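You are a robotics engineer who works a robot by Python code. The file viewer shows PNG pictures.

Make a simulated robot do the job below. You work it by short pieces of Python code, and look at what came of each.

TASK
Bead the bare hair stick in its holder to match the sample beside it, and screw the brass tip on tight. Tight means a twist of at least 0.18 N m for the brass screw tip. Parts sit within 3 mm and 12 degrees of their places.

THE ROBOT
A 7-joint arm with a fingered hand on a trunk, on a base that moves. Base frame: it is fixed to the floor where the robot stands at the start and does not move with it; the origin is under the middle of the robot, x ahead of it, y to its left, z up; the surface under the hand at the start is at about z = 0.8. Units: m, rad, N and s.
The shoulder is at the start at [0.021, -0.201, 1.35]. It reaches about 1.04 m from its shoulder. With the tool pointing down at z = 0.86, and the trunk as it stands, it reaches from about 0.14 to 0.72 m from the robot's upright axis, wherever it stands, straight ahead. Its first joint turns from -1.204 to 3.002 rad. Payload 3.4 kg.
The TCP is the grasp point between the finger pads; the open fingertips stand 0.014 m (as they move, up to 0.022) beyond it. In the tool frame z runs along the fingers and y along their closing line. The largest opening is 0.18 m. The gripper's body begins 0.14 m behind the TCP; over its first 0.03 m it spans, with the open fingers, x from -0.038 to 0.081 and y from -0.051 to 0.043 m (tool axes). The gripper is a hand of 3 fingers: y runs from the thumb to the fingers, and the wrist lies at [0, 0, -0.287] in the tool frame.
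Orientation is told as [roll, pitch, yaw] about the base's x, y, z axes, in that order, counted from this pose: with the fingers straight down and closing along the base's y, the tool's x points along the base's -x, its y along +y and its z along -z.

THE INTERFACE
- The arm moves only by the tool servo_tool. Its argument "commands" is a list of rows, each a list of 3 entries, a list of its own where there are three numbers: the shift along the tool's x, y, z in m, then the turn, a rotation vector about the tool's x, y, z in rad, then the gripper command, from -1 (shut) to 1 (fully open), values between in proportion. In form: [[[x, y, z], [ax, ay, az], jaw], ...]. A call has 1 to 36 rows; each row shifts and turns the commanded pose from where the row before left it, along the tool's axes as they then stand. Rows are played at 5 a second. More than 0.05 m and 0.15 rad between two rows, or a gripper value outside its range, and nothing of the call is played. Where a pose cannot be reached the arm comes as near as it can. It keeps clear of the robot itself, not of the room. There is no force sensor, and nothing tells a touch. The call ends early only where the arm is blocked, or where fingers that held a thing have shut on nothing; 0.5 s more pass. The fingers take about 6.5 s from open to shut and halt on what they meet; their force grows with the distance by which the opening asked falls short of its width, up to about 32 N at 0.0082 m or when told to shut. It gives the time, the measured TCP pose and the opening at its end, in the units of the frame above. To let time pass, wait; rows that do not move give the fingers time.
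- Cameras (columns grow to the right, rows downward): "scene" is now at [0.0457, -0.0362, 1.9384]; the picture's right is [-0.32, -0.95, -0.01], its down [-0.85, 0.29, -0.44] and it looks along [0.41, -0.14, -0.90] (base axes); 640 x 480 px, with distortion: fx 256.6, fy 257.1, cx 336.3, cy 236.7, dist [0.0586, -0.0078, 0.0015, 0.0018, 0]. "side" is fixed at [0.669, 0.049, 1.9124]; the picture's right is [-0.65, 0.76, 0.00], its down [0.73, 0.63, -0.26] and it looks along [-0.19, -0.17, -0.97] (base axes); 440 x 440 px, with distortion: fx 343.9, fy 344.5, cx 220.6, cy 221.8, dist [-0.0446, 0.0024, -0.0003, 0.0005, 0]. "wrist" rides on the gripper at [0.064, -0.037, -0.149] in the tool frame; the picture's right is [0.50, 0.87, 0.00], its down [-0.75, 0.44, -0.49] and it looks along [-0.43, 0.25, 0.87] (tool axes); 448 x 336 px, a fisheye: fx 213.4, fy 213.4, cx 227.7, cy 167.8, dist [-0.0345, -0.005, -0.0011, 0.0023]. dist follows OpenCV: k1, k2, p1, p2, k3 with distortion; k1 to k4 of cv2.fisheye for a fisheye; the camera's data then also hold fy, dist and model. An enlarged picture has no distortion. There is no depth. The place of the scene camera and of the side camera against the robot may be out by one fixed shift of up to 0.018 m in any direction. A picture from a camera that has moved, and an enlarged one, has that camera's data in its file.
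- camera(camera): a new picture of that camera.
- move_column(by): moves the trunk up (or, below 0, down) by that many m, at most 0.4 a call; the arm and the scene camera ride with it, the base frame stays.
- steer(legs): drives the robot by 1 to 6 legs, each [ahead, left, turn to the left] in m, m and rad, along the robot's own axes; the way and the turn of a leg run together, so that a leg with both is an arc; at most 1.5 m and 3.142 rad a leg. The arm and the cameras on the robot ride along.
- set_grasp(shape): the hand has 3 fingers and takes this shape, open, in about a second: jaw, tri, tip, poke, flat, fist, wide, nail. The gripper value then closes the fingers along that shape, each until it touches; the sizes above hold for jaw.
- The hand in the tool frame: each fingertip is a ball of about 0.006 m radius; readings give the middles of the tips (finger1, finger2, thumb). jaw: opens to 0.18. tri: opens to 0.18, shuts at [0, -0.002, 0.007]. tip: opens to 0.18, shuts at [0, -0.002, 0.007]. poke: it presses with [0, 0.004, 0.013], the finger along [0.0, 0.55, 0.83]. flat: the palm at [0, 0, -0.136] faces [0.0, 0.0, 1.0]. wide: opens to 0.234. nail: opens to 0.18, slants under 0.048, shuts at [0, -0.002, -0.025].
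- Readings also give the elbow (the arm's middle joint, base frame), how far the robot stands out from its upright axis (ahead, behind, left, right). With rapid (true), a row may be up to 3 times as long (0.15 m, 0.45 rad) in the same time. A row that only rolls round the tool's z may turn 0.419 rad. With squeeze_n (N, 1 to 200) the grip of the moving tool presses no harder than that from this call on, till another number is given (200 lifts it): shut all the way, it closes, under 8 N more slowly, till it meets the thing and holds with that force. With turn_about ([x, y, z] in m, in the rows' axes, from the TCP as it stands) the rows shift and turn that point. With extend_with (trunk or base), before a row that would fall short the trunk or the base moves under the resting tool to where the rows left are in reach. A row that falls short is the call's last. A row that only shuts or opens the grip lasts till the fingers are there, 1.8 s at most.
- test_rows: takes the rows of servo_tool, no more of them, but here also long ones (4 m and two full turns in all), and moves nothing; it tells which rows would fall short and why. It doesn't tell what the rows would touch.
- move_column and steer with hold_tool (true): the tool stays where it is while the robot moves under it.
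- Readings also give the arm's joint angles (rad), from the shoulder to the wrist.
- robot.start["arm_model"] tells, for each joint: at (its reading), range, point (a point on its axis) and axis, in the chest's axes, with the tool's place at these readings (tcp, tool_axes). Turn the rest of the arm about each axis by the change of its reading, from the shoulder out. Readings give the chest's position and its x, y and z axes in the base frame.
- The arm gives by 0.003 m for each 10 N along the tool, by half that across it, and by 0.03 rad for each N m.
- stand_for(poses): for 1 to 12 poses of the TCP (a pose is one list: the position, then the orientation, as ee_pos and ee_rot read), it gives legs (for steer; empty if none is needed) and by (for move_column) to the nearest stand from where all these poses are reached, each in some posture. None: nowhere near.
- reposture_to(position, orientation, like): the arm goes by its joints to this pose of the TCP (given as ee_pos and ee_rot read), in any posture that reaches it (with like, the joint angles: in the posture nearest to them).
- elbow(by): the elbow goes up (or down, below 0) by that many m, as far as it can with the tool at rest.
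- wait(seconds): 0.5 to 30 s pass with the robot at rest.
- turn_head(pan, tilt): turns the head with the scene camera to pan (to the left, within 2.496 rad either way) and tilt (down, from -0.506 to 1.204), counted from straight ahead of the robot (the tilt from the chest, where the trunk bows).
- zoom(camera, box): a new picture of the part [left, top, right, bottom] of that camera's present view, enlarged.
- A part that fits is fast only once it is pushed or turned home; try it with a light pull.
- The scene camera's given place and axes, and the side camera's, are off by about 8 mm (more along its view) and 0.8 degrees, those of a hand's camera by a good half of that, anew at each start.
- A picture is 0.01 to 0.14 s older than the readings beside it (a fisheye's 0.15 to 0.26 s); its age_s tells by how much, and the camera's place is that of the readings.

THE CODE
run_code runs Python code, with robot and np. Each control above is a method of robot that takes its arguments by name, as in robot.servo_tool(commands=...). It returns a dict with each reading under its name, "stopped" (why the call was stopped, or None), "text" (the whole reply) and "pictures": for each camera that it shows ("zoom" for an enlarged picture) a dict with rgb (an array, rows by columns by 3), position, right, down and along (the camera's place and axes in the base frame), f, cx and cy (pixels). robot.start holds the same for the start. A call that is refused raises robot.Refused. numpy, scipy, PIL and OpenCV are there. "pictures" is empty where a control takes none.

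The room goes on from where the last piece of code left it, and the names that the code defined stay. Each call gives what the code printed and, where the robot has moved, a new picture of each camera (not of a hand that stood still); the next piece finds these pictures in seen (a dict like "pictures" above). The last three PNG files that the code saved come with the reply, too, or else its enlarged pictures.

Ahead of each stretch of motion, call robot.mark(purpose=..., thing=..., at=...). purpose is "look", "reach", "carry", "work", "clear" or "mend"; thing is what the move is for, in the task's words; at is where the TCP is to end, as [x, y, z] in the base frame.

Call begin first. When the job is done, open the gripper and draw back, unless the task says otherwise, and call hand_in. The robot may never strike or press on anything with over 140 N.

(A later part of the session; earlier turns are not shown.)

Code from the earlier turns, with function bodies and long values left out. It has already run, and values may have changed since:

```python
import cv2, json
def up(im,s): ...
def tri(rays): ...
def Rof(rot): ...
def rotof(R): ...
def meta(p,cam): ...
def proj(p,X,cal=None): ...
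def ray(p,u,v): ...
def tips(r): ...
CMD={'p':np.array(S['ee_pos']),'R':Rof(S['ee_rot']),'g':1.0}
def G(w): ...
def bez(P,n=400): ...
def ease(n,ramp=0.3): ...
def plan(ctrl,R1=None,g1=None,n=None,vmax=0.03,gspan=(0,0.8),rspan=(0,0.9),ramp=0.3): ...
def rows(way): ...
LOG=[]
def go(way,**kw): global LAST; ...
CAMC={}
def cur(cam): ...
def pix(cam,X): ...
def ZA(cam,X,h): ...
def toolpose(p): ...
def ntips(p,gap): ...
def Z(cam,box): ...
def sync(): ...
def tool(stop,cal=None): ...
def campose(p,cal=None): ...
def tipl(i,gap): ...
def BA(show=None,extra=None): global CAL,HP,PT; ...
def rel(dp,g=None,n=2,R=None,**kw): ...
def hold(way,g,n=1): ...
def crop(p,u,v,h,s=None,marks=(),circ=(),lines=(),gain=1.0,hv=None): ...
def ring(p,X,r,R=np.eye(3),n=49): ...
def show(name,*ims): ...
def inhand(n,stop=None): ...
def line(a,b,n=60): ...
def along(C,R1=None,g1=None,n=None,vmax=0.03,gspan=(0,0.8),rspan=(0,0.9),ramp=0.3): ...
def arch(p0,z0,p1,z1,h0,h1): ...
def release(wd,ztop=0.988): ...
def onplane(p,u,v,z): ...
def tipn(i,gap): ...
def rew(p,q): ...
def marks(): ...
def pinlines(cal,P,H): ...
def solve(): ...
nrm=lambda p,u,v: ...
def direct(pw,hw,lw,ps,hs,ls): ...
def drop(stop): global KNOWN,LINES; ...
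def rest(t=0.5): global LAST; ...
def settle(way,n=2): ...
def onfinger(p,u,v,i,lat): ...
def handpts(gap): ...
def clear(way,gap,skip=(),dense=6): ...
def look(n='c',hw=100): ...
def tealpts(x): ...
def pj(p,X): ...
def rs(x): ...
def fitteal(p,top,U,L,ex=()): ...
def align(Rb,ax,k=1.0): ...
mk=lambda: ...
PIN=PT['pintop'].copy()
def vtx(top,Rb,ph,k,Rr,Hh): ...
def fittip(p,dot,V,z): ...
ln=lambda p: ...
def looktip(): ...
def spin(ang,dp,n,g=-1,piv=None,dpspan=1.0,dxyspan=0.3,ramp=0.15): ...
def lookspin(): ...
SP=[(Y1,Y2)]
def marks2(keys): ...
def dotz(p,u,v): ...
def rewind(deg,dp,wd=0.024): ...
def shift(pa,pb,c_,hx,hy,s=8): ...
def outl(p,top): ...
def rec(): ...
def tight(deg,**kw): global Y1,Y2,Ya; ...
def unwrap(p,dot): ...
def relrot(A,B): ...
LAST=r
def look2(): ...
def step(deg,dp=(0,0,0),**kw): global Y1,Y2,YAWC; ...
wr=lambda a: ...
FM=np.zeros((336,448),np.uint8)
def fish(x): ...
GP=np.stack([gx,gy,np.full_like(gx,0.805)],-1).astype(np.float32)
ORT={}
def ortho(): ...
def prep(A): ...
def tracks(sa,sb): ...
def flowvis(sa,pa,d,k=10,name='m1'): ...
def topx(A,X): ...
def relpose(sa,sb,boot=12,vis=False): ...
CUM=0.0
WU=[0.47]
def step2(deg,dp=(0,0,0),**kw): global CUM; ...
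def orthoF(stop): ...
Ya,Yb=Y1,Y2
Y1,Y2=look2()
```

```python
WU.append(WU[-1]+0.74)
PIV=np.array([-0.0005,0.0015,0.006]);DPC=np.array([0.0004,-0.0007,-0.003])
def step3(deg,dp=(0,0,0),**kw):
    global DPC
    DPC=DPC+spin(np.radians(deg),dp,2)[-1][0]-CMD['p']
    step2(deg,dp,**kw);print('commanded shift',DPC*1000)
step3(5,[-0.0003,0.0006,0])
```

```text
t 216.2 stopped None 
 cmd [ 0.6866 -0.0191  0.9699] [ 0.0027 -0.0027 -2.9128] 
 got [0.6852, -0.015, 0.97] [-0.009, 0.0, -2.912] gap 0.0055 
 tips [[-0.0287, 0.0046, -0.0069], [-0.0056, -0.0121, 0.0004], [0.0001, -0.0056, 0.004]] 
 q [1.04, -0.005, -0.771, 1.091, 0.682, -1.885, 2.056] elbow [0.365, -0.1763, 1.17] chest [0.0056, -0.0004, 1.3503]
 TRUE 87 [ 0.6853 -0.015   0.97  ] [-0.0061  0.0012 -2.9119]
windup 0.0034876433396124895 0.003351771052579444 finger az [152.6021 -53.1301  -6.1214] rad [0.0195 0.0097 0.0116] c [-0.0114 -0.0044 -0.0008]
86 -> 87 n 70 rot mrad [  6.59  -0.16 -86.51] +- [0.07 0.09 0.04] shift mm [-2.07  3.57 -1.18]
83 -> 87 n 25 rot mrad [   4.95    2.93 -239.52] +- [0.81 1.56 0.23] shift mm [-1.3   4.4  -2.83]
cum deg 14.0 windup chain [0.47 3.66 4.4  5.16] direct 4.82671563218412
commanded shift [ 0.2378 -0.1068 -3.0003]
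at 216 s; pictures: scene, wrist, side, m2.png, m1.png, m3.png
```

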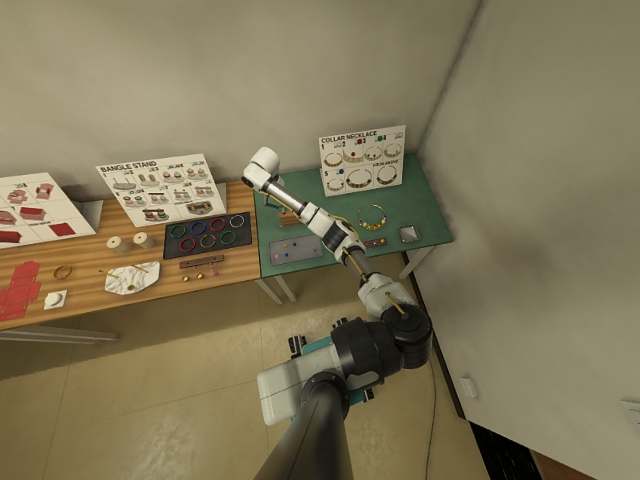

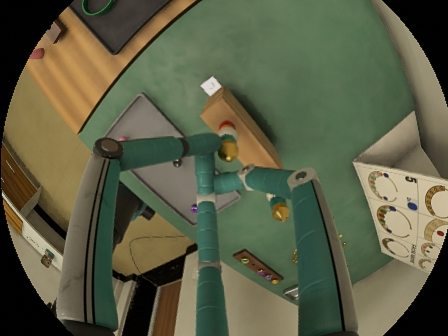

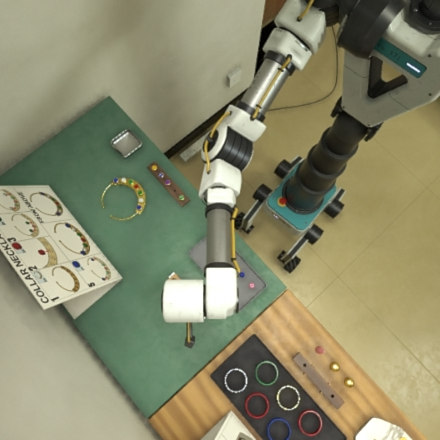

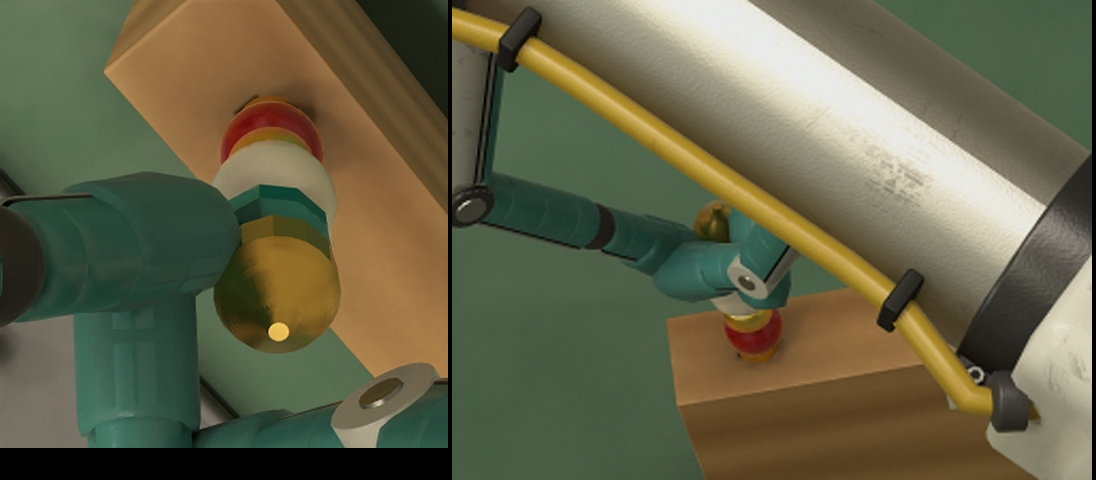

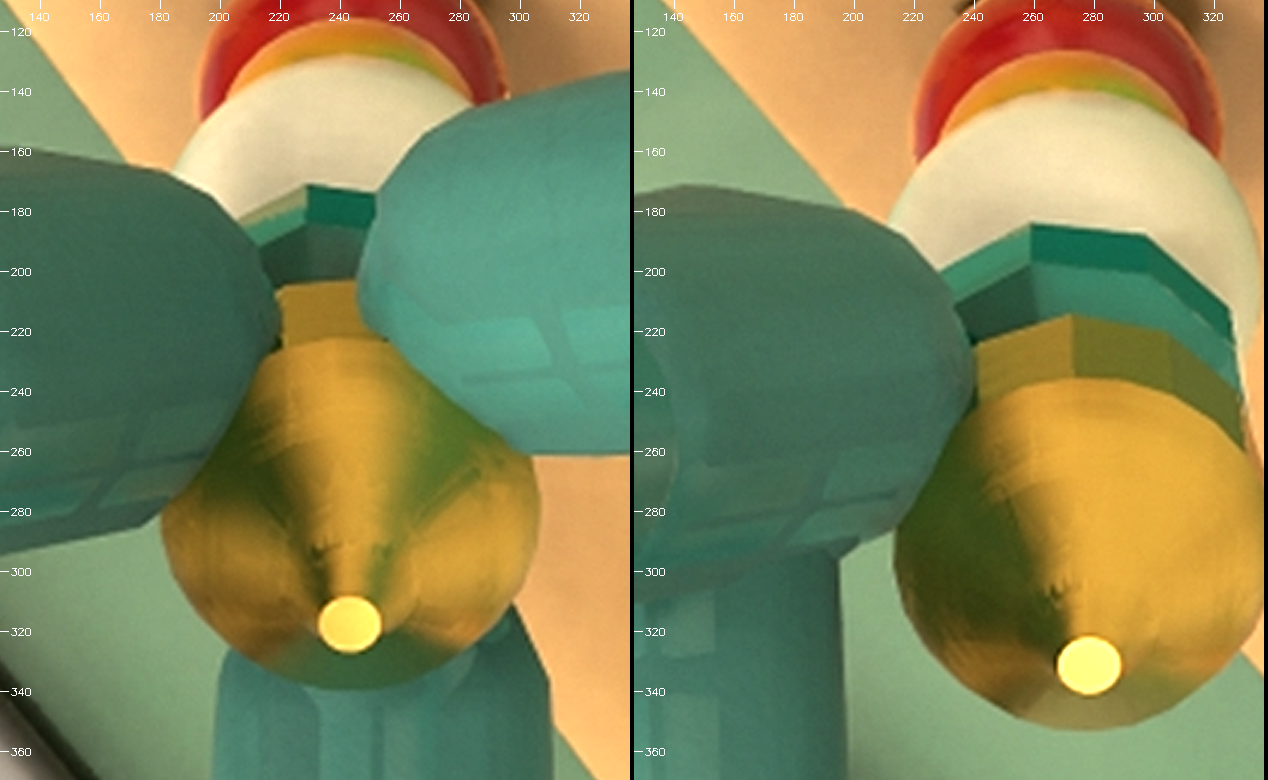

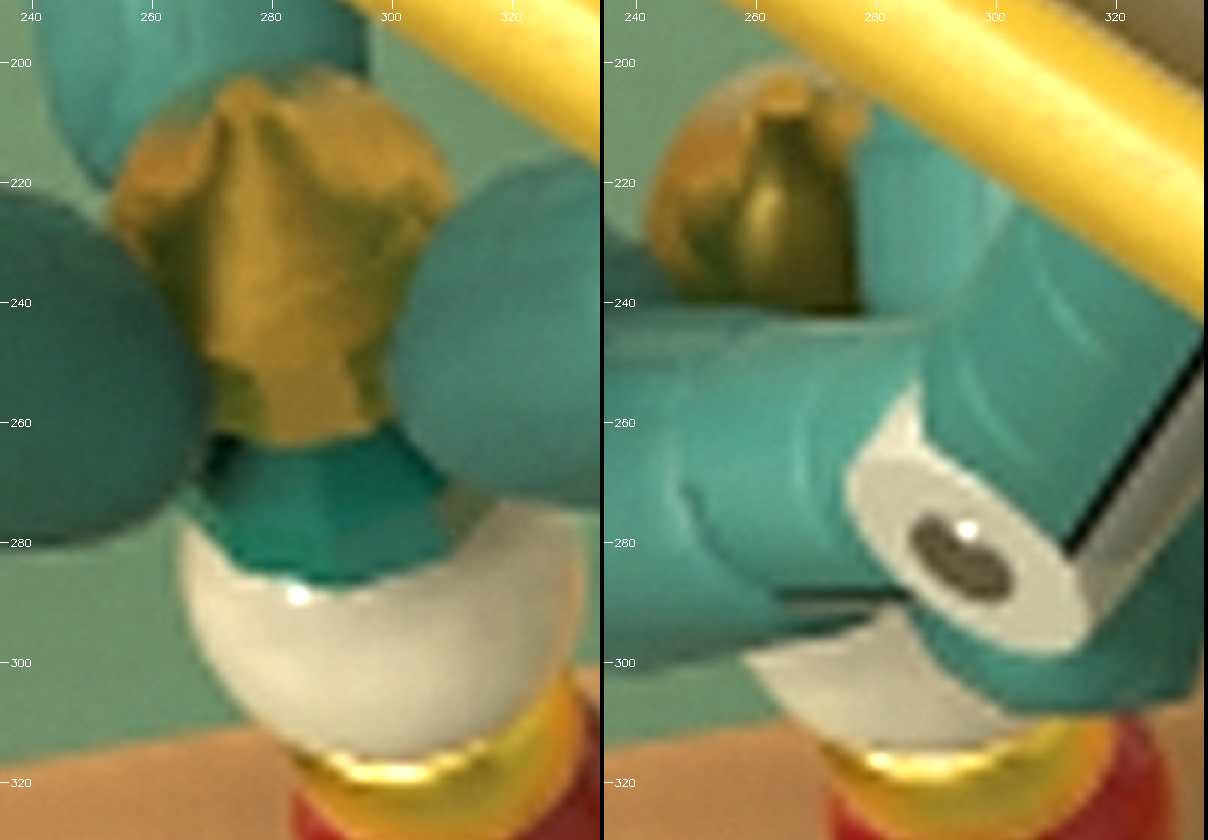

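```python
robot.mark(purpose='mend',thing='brass tip',at=[0.686,-0.019,0.969])
r=go([(CMD['p'],CMD['R'],G(0.022))]*3);sync()
Ya,Yb=Y1,Y2;Y1,Y2=look2();ortho();relpose(87,88);f=relpose(86,88);print((f[2]+np.radians(5))*1000)
```

```text
t 217.4 stopped None 
 cmd [ 0.6853 -0.015   0.97  ] [-0.0061  0.0012 -2.9119] 
 got [0.6863, -0.0194, 0.9711] [-0.004, 0.003, -2.916] gap 0.0199 
 tips [[0.0154, 0.0087, 0.0083], [-0.0149, 0.008, 0.0087], [0.0002, -0.0167, 0.0085]] 
 q [1.04, -0.003, -0.771, 1.091, 0.681, -1.885, 2.056] elbow [0.3631, -0.1787, 1.1723] chest [0.005, -0.0018, 1.3492]
 TRUE 88 [ 0.6862 -0.0168  0.9691] [-0.0056  0.0024 -2.917 ]
87 -> 88 n 111 rot mrad [-0.59 -1.08 -3.57] +- [0.1  0.07 0.03] shift mm [ 1.47 -3.6  -0.13]
86 -> 88 n 73 rot mrad [  6.15  -0.86 -90.11] +- [0.15 0.3  0.03] shift mm [-0.61 -0.01 -1.43]
-2.842202189976009
at 217 s; pictures: scene, wrist, side, m1.png, m2.png
```

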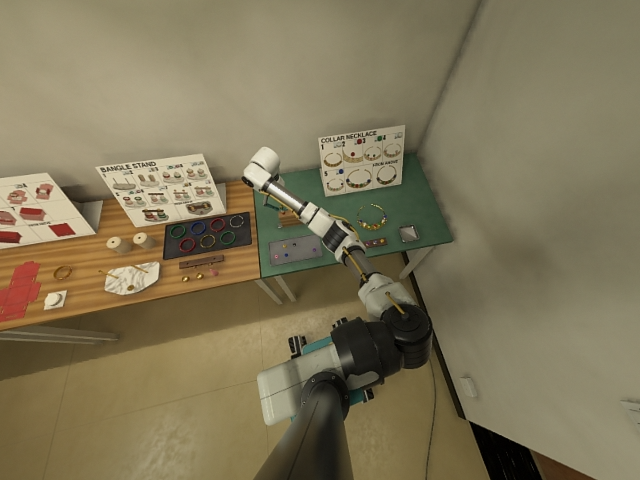

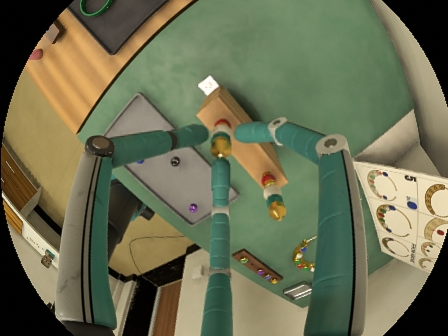

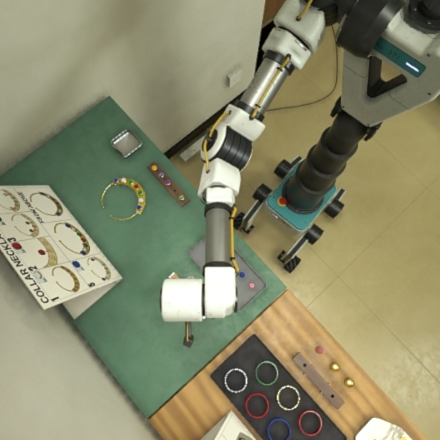

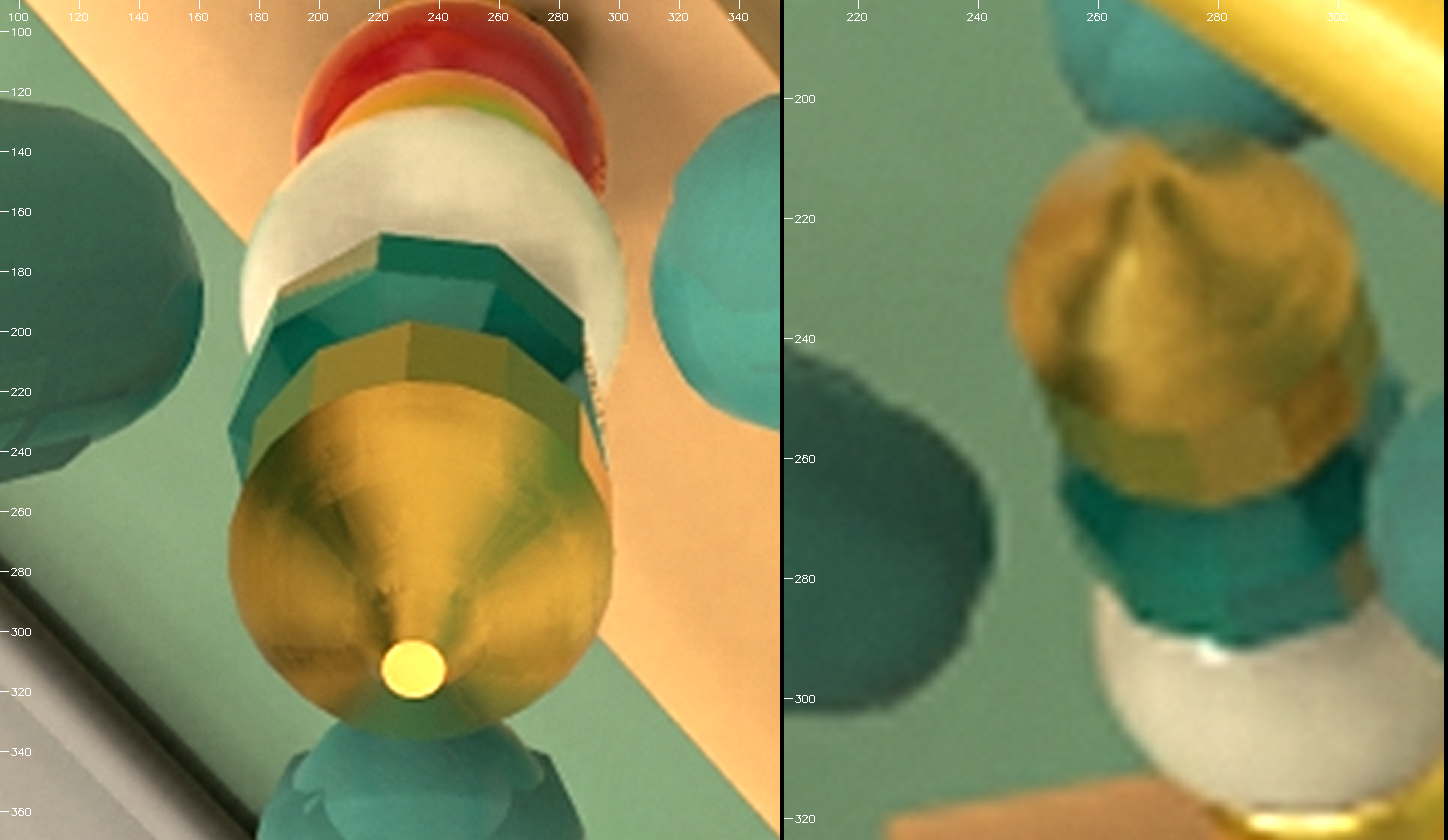

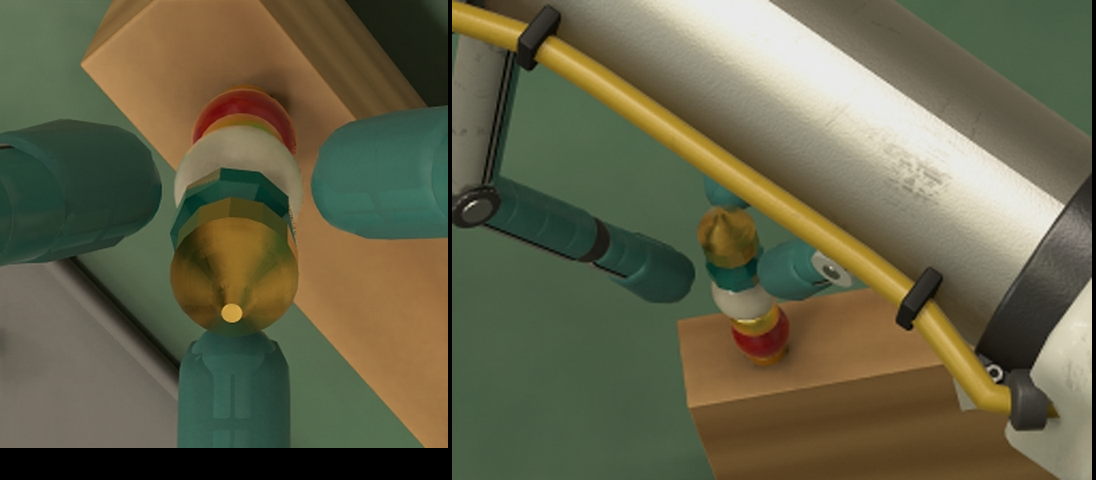

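```python
robot.mark(purpose='mend',thing='brass tip',at=[0.6857,-0.018,0.9738])
dp=CMD['R']@np.array([-0.0004,-0.0003,0])+[0,0,0.0047]
way=rel(dp,g=G(0.022),n=3,R=Rof([0,0,rotof(CMD['R'])[2]-np.radians(9)]))
way=hold(settle(way,1),-1,7)
r=go(way,squeeze_n=200);sync()
Y1,Y2=look2();ortho();f=relpose(88,89);print((f[2]+np.radians(9))*1000)
```

```text
t 221.1 stopped None 
 cmd [ 0.6858 -0.0166  0.9738] [ 0.      0.     -3.0741] 
 got [0.6856, -0.0138, 0.9759] [-0.004, -0.002, -3.069] gap 0.0034 
 tips [[0.0069, -0.0034, 0.0073], [-0.0069, -0.0046, 0.0079], [-0.0002, -0.006, 0.0041]] 
 q [1.037, -0.024, -0.737, 1.084, 0.648, -1.904, 2.196] elbow [0.3652, -0.1684, 1.1719] chest [0.0059, -0.0004, 1.3488]
 TRUE 89 [ 0.6843 -0.0121  0.974 ] [-0.0044 -0.0017 -3.0706]
88 -> 89 n 74 rot mrad [  -0.57    2.05 -152.39] +- [0.15 0.24 0.08] shift mm [-1.17  5.08  5.76]
4.69010289696295
at 221 s; pictures: scene, wrist, side, m1.png, m2.png
```

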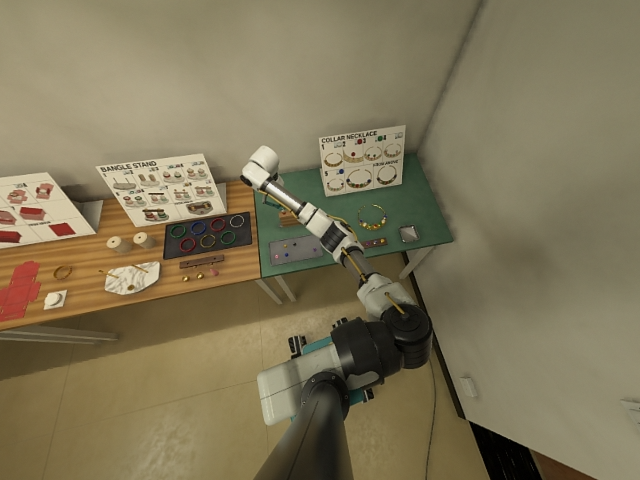

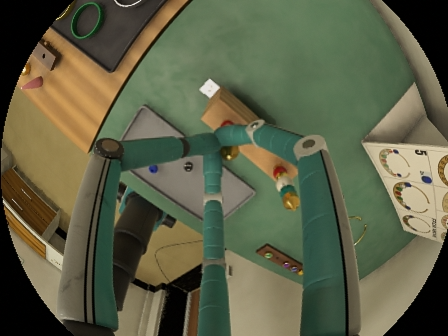

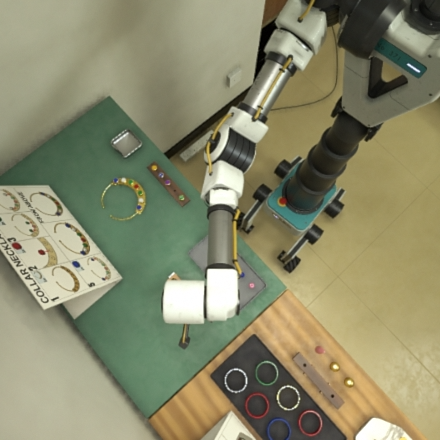

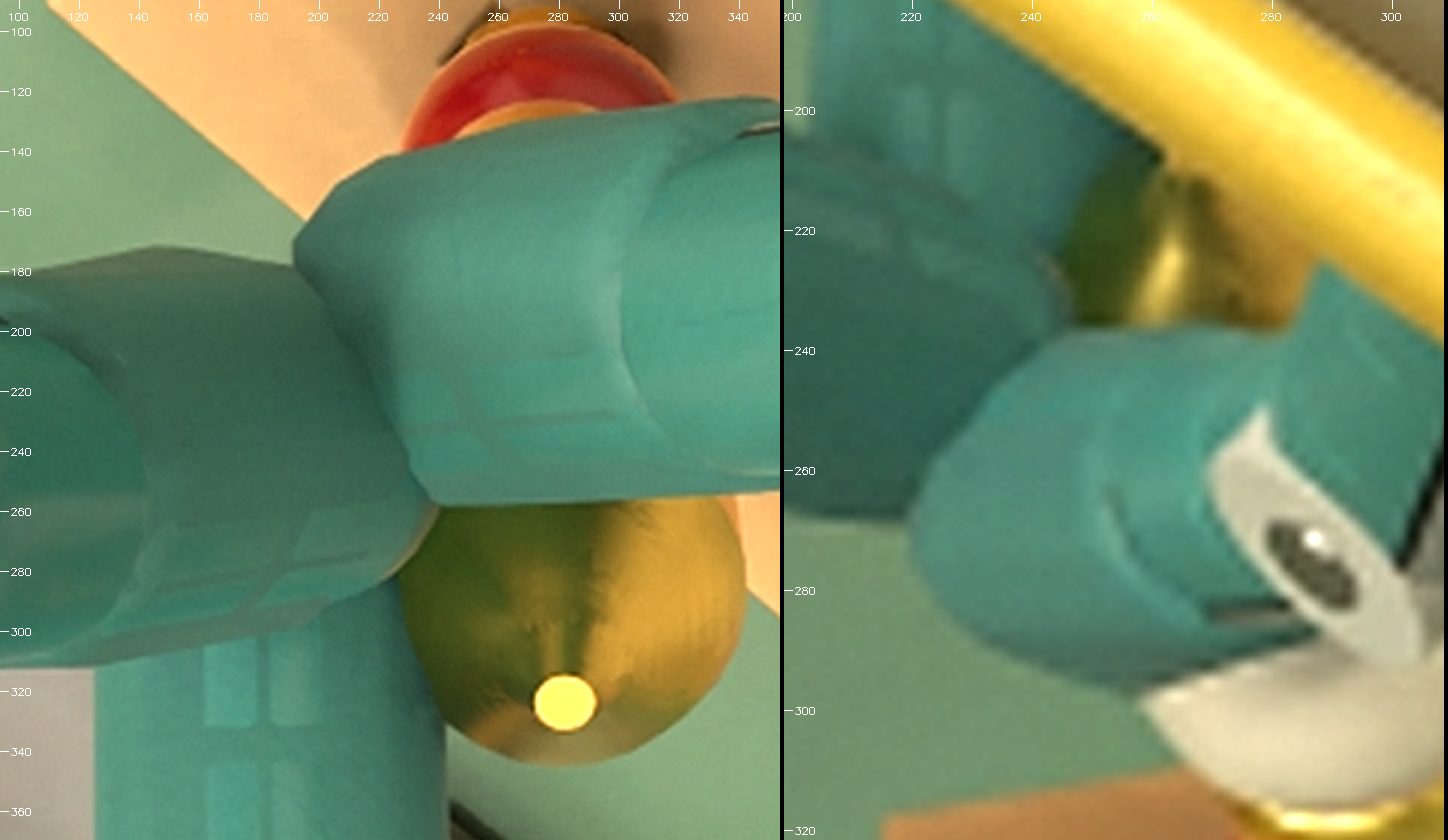

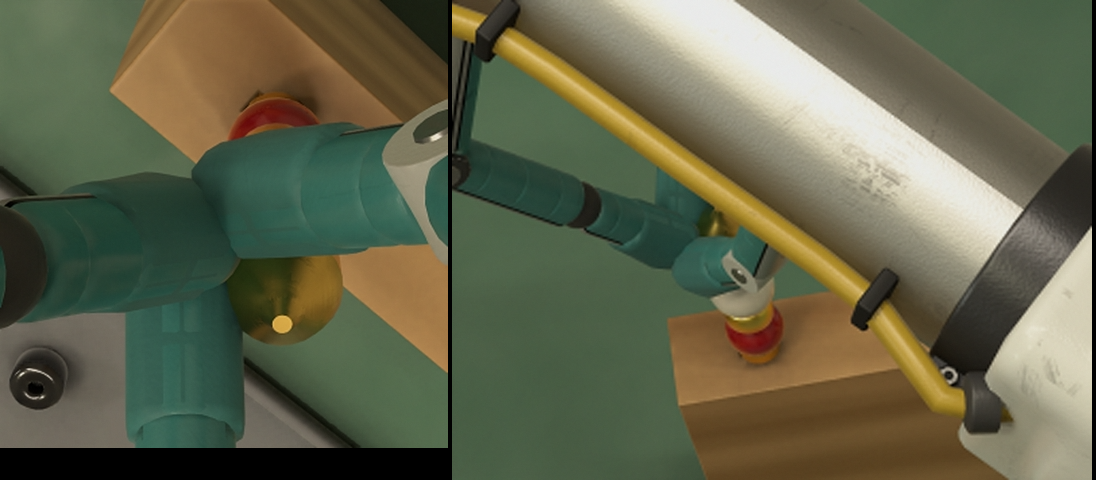

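```python
r=go([(CMD['p'],CMD['R'],G(0.024))]*4);sync()
Ya,Yb=Y1,Y2;Y1,Y2=look2();ortho();relpose(89,90)
print(robot.start['text'][:3000])
```

```text
t 222.6 stopped None 
 cmd [ 0.6843 -0.0121  0.974 ] [-0.0044 -0.0017 -3.0706] 
 got [0.6859, -0.0179, 0.9741] [-0.001, -0.004, -3.073] gap 0.0235 
 tips [[0.0155, 0.0102, 0.0068], [-0.0157, 0.0103, 0.0066], [0.0006, -0.018, 0.0069]] 
 q [1.037, -0.024, -0.738, 1.082, 0.646, -1.906, 2.196] elbow [0.3652, -0.1684, 1.1719] chest [0.0061, -0.0031, 1.3484]
 TRUE 90 [ 0.6853 -0.016   0.9734] [-0.0018 -0.0051 -3.0712]
89 -> 90 n 109 rot mrad [-3.62  1.42 -2.69] +- [0.06 0.07 0.02] shift mm [ 0.03 -4.37 -0.99]
time: 0.0
ee_pos: [0.3333, -0.5518, 1.1541]
ee_rot: [-0.001, 0.002, 0.001]
finger_gap: 0.18
shape: jaw
fingertips: [[0.0829, 0.0476, 0.0074], [-0.0841, 0.0483, 0.0069], [0.0, -0.0963, 0.0069]]
joint angles: [1.056, 1.827, -0.867, 2.142, 1.778, -1.67, -1.203]
elbow: [-0.0313, -0.5789, 1.4015]
trunk travel left (down, up): [-0.455, 0.087]
robot x, y, heading: [0.0013, -0.0005, 0.001]
stands out: [0.425, 0.257, 0.236, 0.662]
chest position: [0.003, -0.0087, 1.3499]
chest axes: [[1.0, 0.0, -0.005], [0.0, 1.0, 0.0063], [0.005, -0.0063, 1.0]]
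head pan, tilt: [-0.328, 1.117]
at 223 s; pictures: scene, wrist, side, m1.png, m2.png
```

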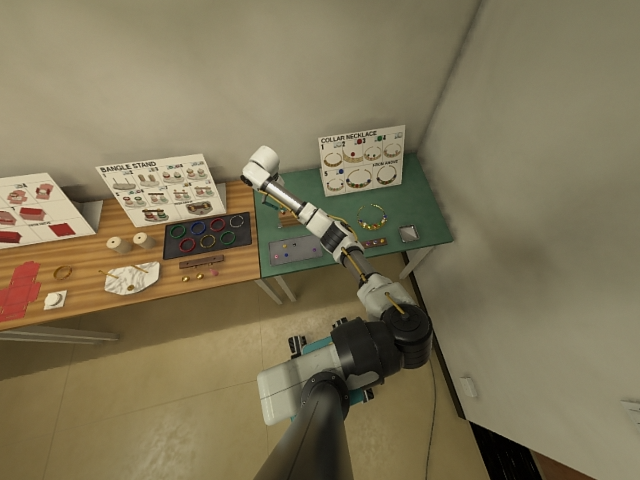

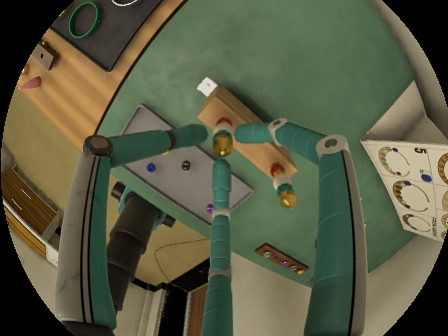

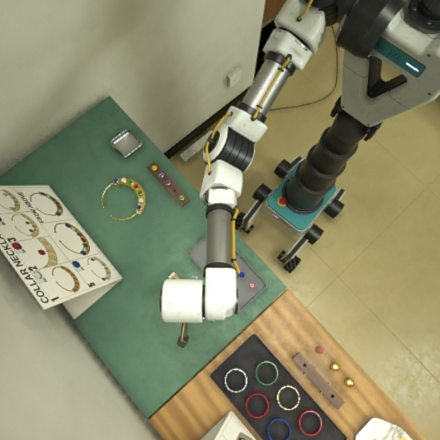

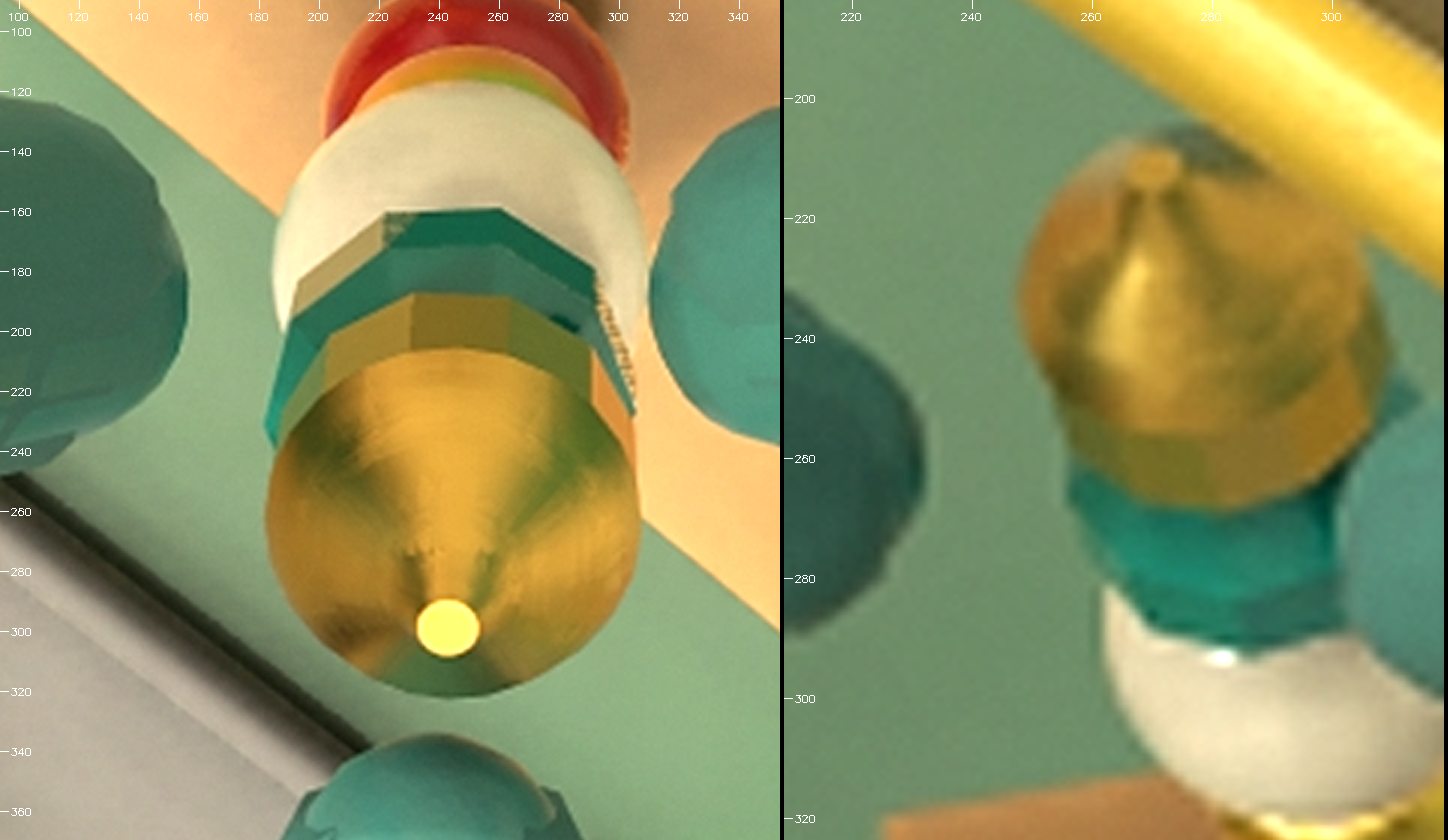

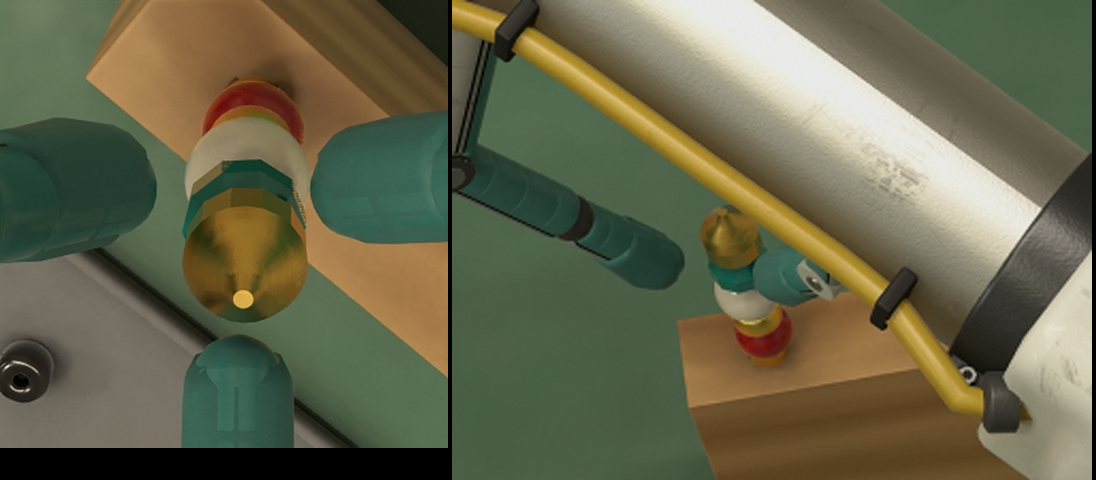

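```python
def scenez():
    return [Z('scene',b) for b in ([20,180,140,270],[315,120,435,210],[360,190,480,280],[130,200,250,290])]
SZ={90:scenez()}
REF=90;DPC=np.zeros(3);CUM=0.0;RT=ORT[90]['Rt'].copy()
def push(dt,deg=0,n=3,piv=(0,0,0),ns=3):
    global DPC,CUM,Y1,Y2
    way=spin(np.radians(deg),CMD['R']@np.array(dt),n,g=CMD['g'],piv=np.array(piv),dxyspan=1.0,ramp=0.15)
    DPC=DPC+way[-1][0]-CMD['p'];CUM+=deg
    r=go(settle(way,ns));sync();report()
def report():
    global Y1,Y2
    Ya,Yb=Y1,Y2;Y1,Y2=Z('wrist',box3),ZA('scene',PIN+[0,-0.012,-0.01],12);SP.append((Y1,Y2));ortho();SZ[len(LOG)]=scenez()
    f=relpose(REF,len(LOG));d=f[3:]-DPC
    print('deflection world mm',np.round(d*1000,2),'tool',np.round(CMD['R'].T@d*1000,2),'yaw mrad',round((f[2]+np.radians(CUM))*1000,2))
    show('m1',crop(Ya,224,224,130,hv=150,s=3,gain=1.6),crop(Y1,224,224,130,hv=150,s=3,gain=1.6));show('m2',Yb['rgb'],Y2['rgb'])
box3=[170,100,242,172];Y1=Z('wrist',box3)
robot.mark(purpose='work',thing='brass tip',at=[0.6865,-0.030,0.973])
push([0,0.0125,0.0008],n=4)
```

```text
t 224.1 stopped None 
 cmd [ 0.6862 -0.0285  0.9725] [-0.0018 -0.0051 -3.0712] 
 got [0.6855, -0.0294, 0.9743] [-0.003, -0.004, -3.071] gap 0.0249 
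 tips [[0.0155, 0.0102, 0.0068], [-0.0157, 0.0103, 0.0066], [-0.0002, -0.0213, 0.0075]] 
 q [1.033, 0.007, -0.745, 1.107, 0.668, -1.906, 2.192] elbow [0.3629, -0.182, 1.1717] chest [0.0058, -0.002, 1.3489]
 TRUE 91 [ 0.6836 -0.0293  0.9726] [-0.0039 -0.0038 -3.0701]
90 -> 91 n 92 rot mrad [ 0.99 -2.54  1.19] +- [0.14 0.25 0.05] shift mm [ -0.06 -11.78  -0.07]
deflection world mm [-0.94  0.69  0.76] tool [-0.89 -0.75 -0.75] yaw mrad 1.19
at 224 s; pictures: scene, wrist, side, m1.png, m2.png
```

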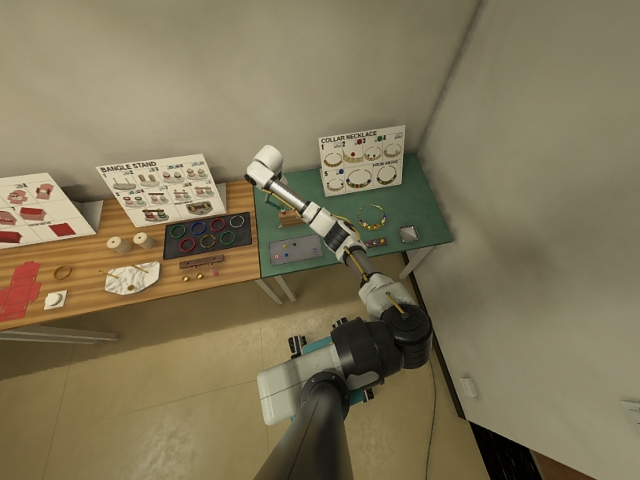

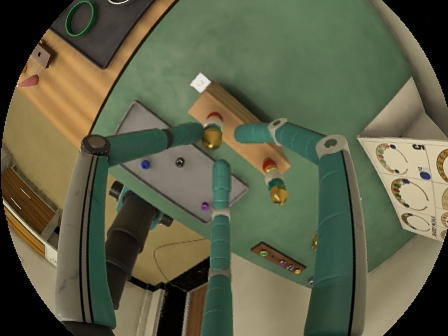

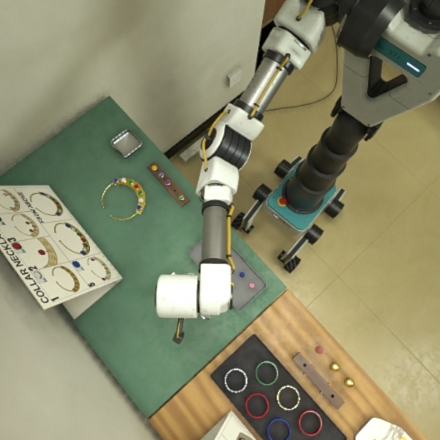

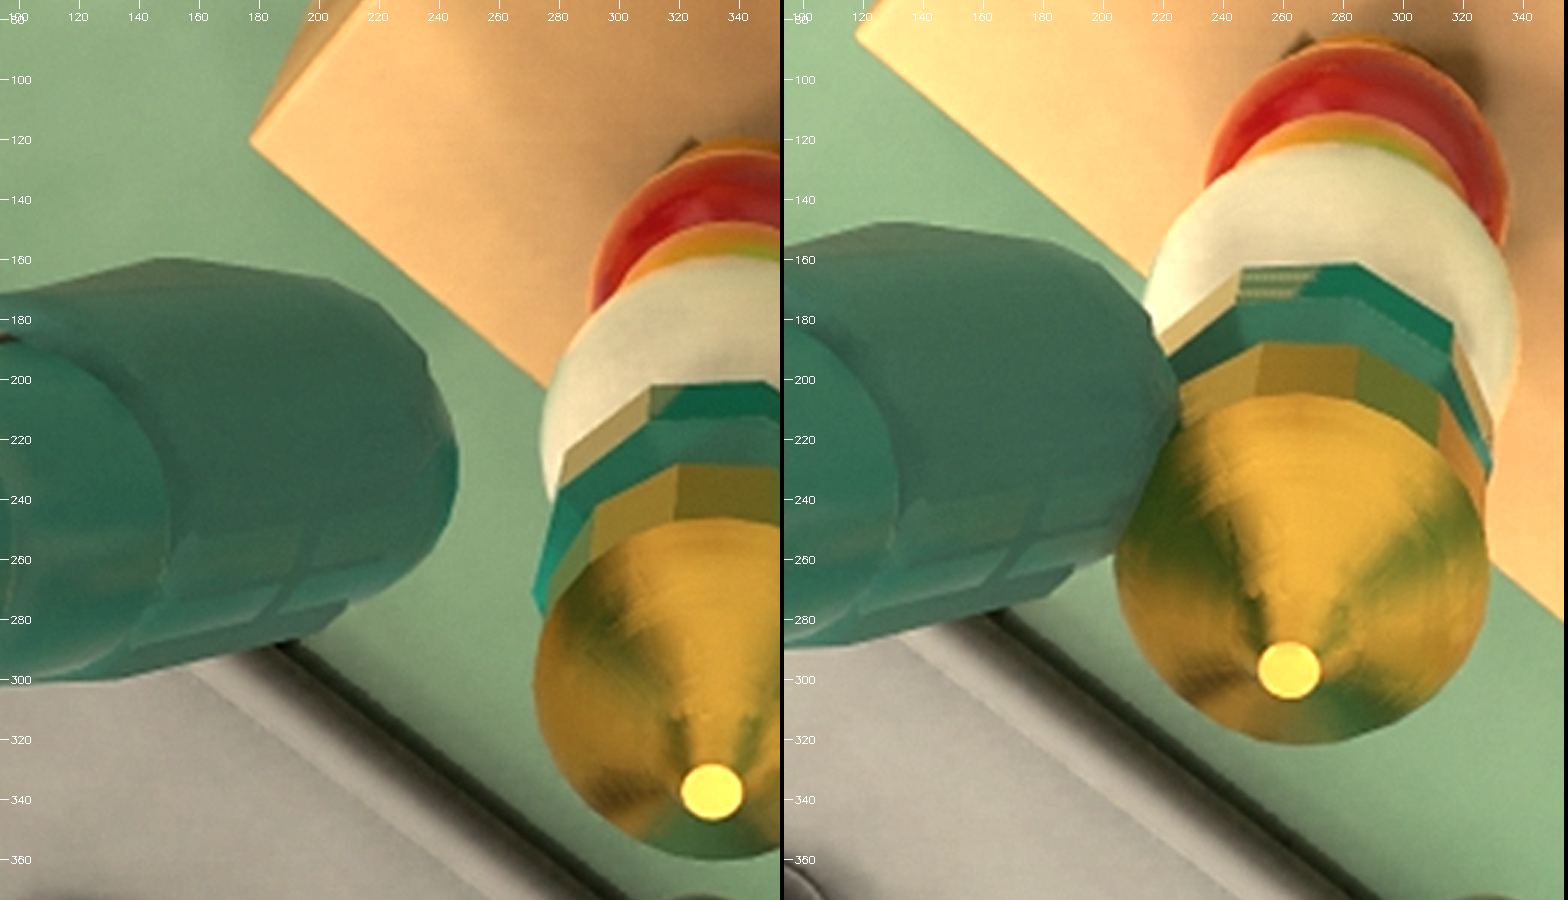

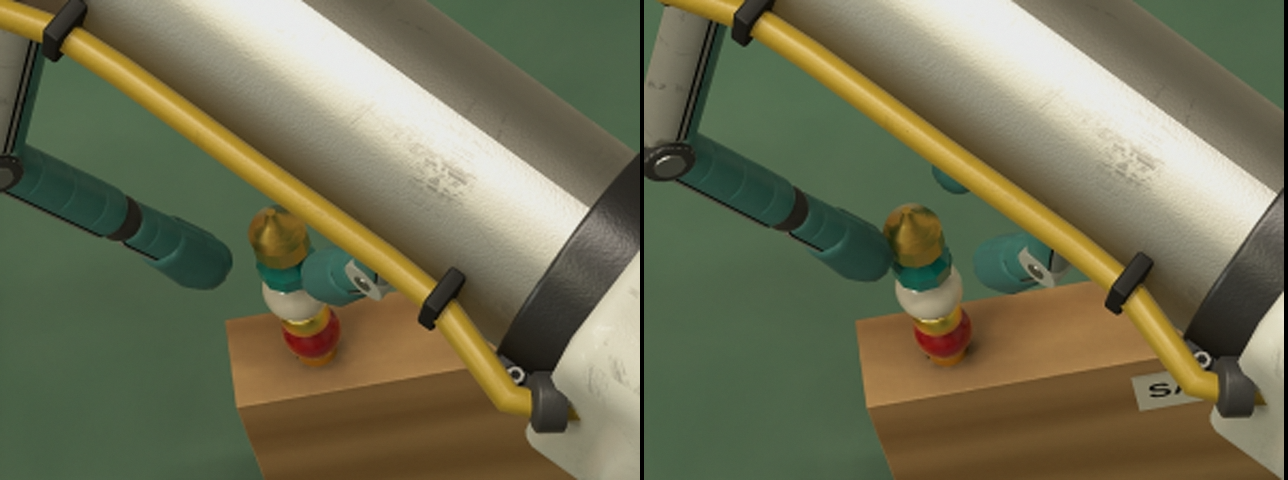

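```python
SC={}
for a_,b_ in SP: SC[b_['stop']]=b_
def sshift(pa,pb,q,h=22):
    ga=cv2.GaussianBlur(np.log(pa['rgb'][...,0].astype(np.float32)+10),(0,0),1);gb=cv2.GaussianBlur(np.log(pb['rgb'][...,0].astype(np.float32)+10),(0,0),1)
    na=(np.array(q)-[pa['cx'],pa['cy']])/pa['f'];qb=na*pb['f']+[pb['cx'],pb['cy']]
    T=cv2.getRectSubPix(ga,(2*h+1,2*h+1),tuple(map(float,q)));S=cv2.getRectSubPix(gb,(2*h+51,2*h+51),tuple(map(float,qb)))
    m=cv2.matchTemplate(S,T,cv2.TM_CCOEFF_NORMED);_,mx,_,l=cv2.minMaxLoc(m)
    Wm=np.array([[1,0,l[0]],[0,1,l[1]]],np.float32);_,Wm=cv2.findTransformECC(T,S,Wm,cv2.MOTION_TRANSLATION,(3,100,1e-6),None,1)
    return (Wm[:,2]-25)/pb['f']*1000
for s_ in sorted(SC):
    if s_>=66:
        try: print(s_,np.round(sshift(SC[90],SC[s_],(239,405)),2))
        except Exception as ex: print(s_,'x')
```

```text
66 [0.21 0.07]
67 [-0.38 -0.04]
69 [-0.14  0.22]
70 [0.19 0.3 ]
71 [0.1  0.24]
72 [-1.12 -0.07]
73 [-0.09  0.14]
74 [-0.1   0.09]
75 [-0.06  0.08]
78 [0.05 0.5 ]
79 [0.06 0.55]
80 [0.07 0.5 ]
81 [1.39 0.84]
82 [-0.07  0.07]
83 [-0.1  -0.02]
84 [-0.05 -0.13]
85 [ 0.16 -0.25]
86 [ 0.17 -0.18]
87 [ 1.11 -0.3 ]
88 [-0.09  0.1 ]
89 [ 1.43 -0.45]
90 [0. 0.]
91 [0.53 0.05]
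at 224 s; pictures: none, as the robot has not moved
```

```python
push([0.0035,0.009,0.0005],n=4)
SC[len(LOG)]=Y2;print(sshift(SC[90],Y2,(239,405)))
```

```text
t 226.4 stopped None 
 cmd [ 0.6877 -0.0381  0.9721] [-0.0039 -0.0038 -3.0701] 
 got [0.6884, -0.0304, 0.9734] [-0.007, -0.001, -3.069] gap 0.0252 
 tips [[0.0155, 0.0102, 0.0068], [-0.0157, 0.0103, 0.0066], [-0.0002, -0.0213, 0.0075]] 
 q [1.038, 0.012, -0.742, 1.096, 0.672, -1.897, 2.178] elbow [0.3654, -0.1833, 1.1711] chest [0.0057, 0.0027, 1.3485]
 TRUE 92 [ 0.6878 -0.0291  0.9726] [-0.0052 -0.0019 -3.0666]
90 -> 92 n 101 rot mrad [ 5.47 -1.82  6.45] +- [0.2  0.31 0.09] shift mm [  3.83 -13.11   0.46]
deflection world mm [-1.18  8.08  1.83] tool [-0.57 -8.16 -1.78] yaw mrad 6.45
[ 2.697 -0.655]
at 226 s; pictures: scene, wrist, side, m1.png, m2.png
```

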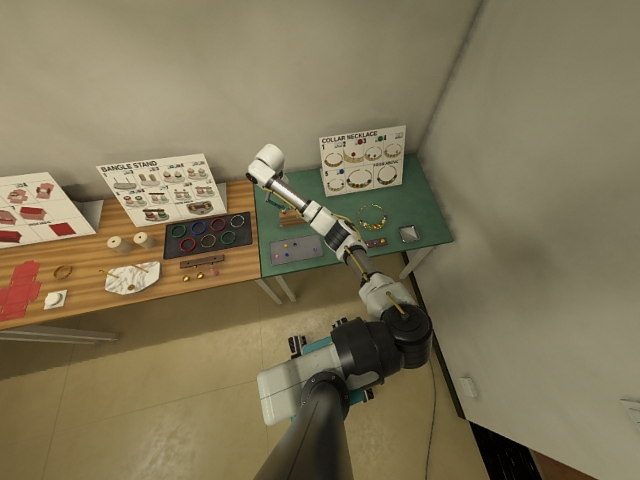

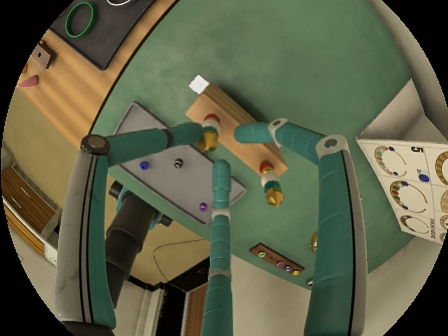

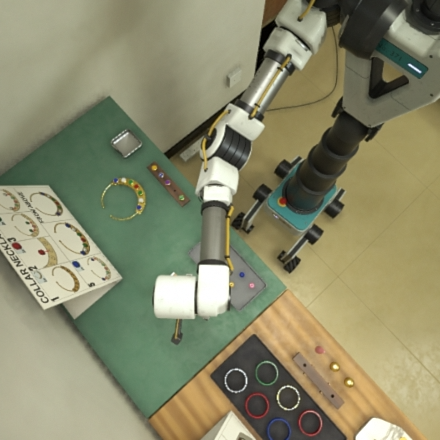

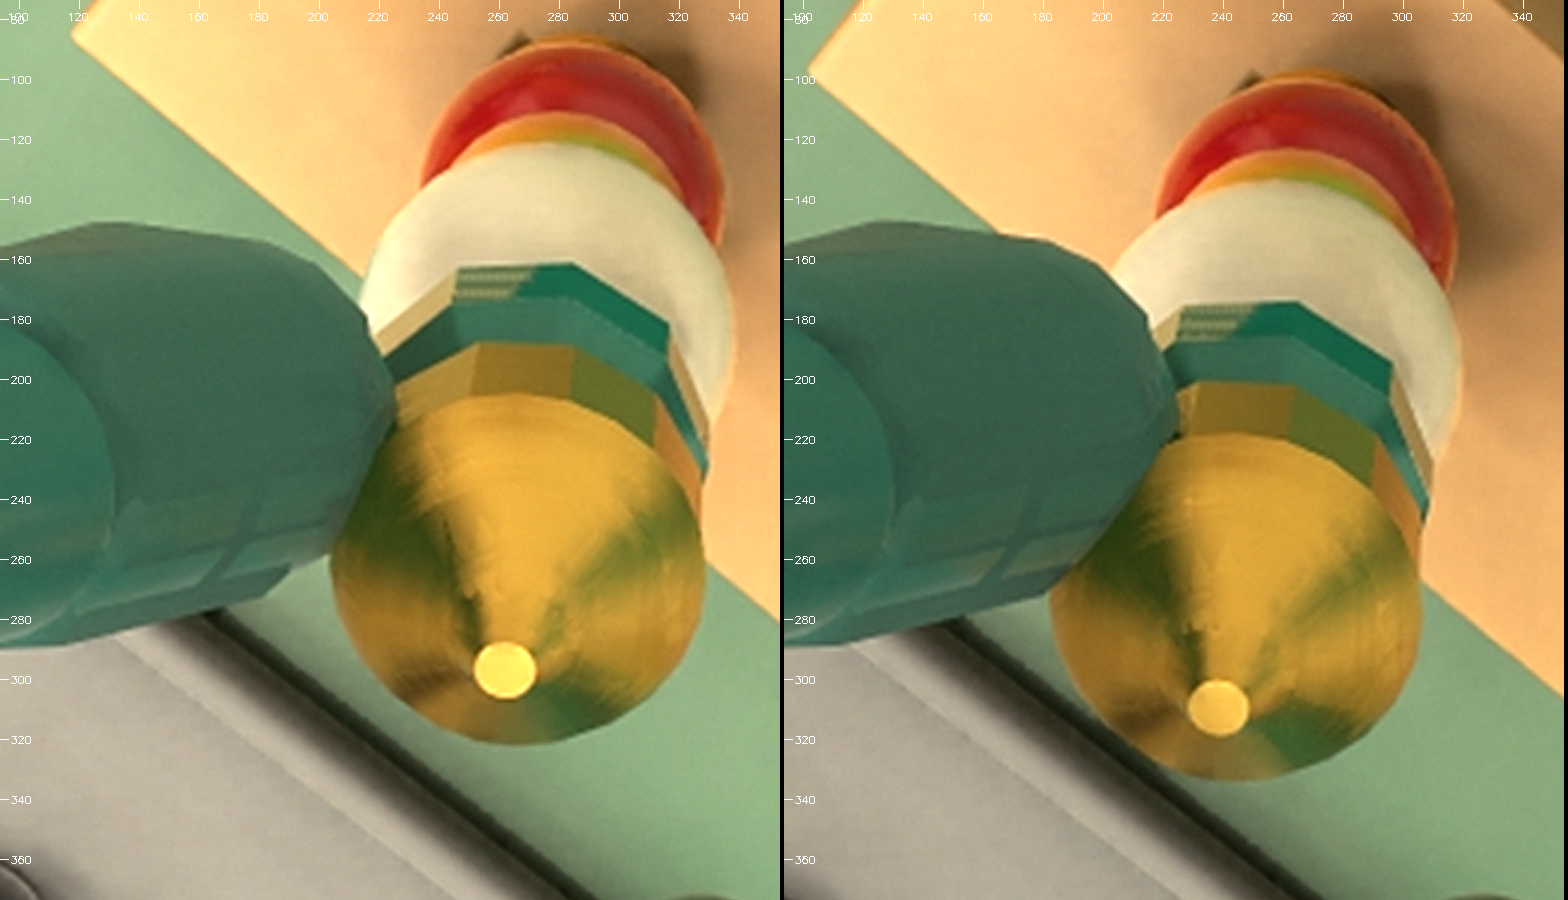

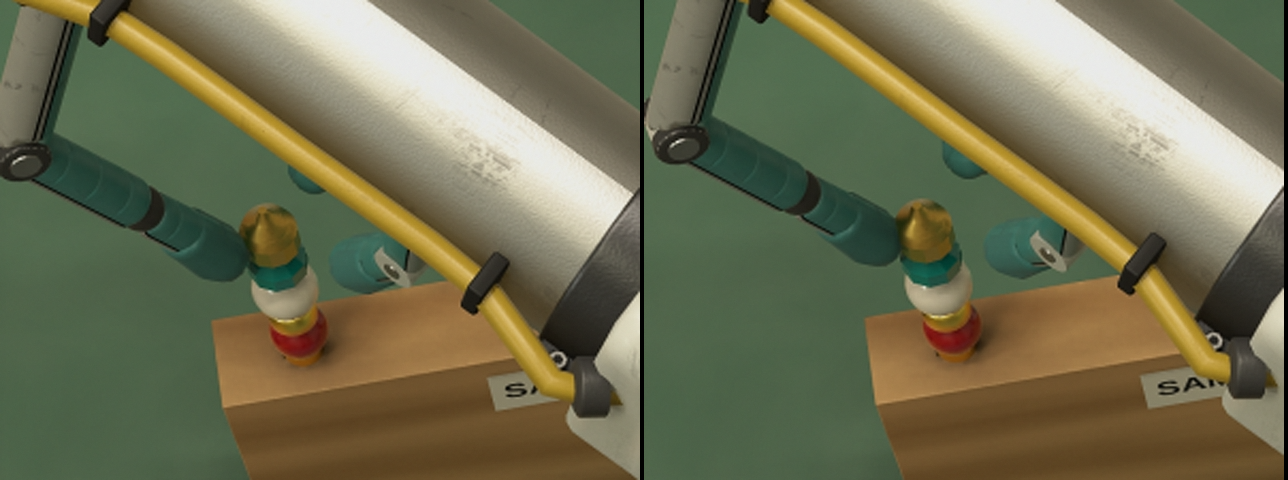

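```python
rest(0.5);sync();report();relpose(92,93)
SC[len(LOG)]=Y2;print(sshift(SC[90],Y2,(239,405)))
```

```text
226.9 [0.6892, -0.0293, 0.9744] [-0.006, -0.002, -3.067] 0.0252
 TRUE 93 [ 0.6884 -0.0296  0.9734] [-0.0063 -0.0022 -3.0691]
90 -> 93 n 105 rot mrad [ 3.19 -4.64  3.66] +- [0.32 0.42 0.12] shift mm [  3.72 -12.08   0.33]
deflection world mm [-1.29  9.11  1.71] tool [-0.63 -9.19 -1.65] yaw mrad 3.66
92 -> 93 n 118 rot mrad [-2.66 -3.43 -2.65] +- [0.07 0.06 0.03] shift mm [-0.2   1.1  -0.08]
[ 3.0051 -0.7062]
at 227 s; pictures: scene, wrist, side, m1.png, m2.png
```

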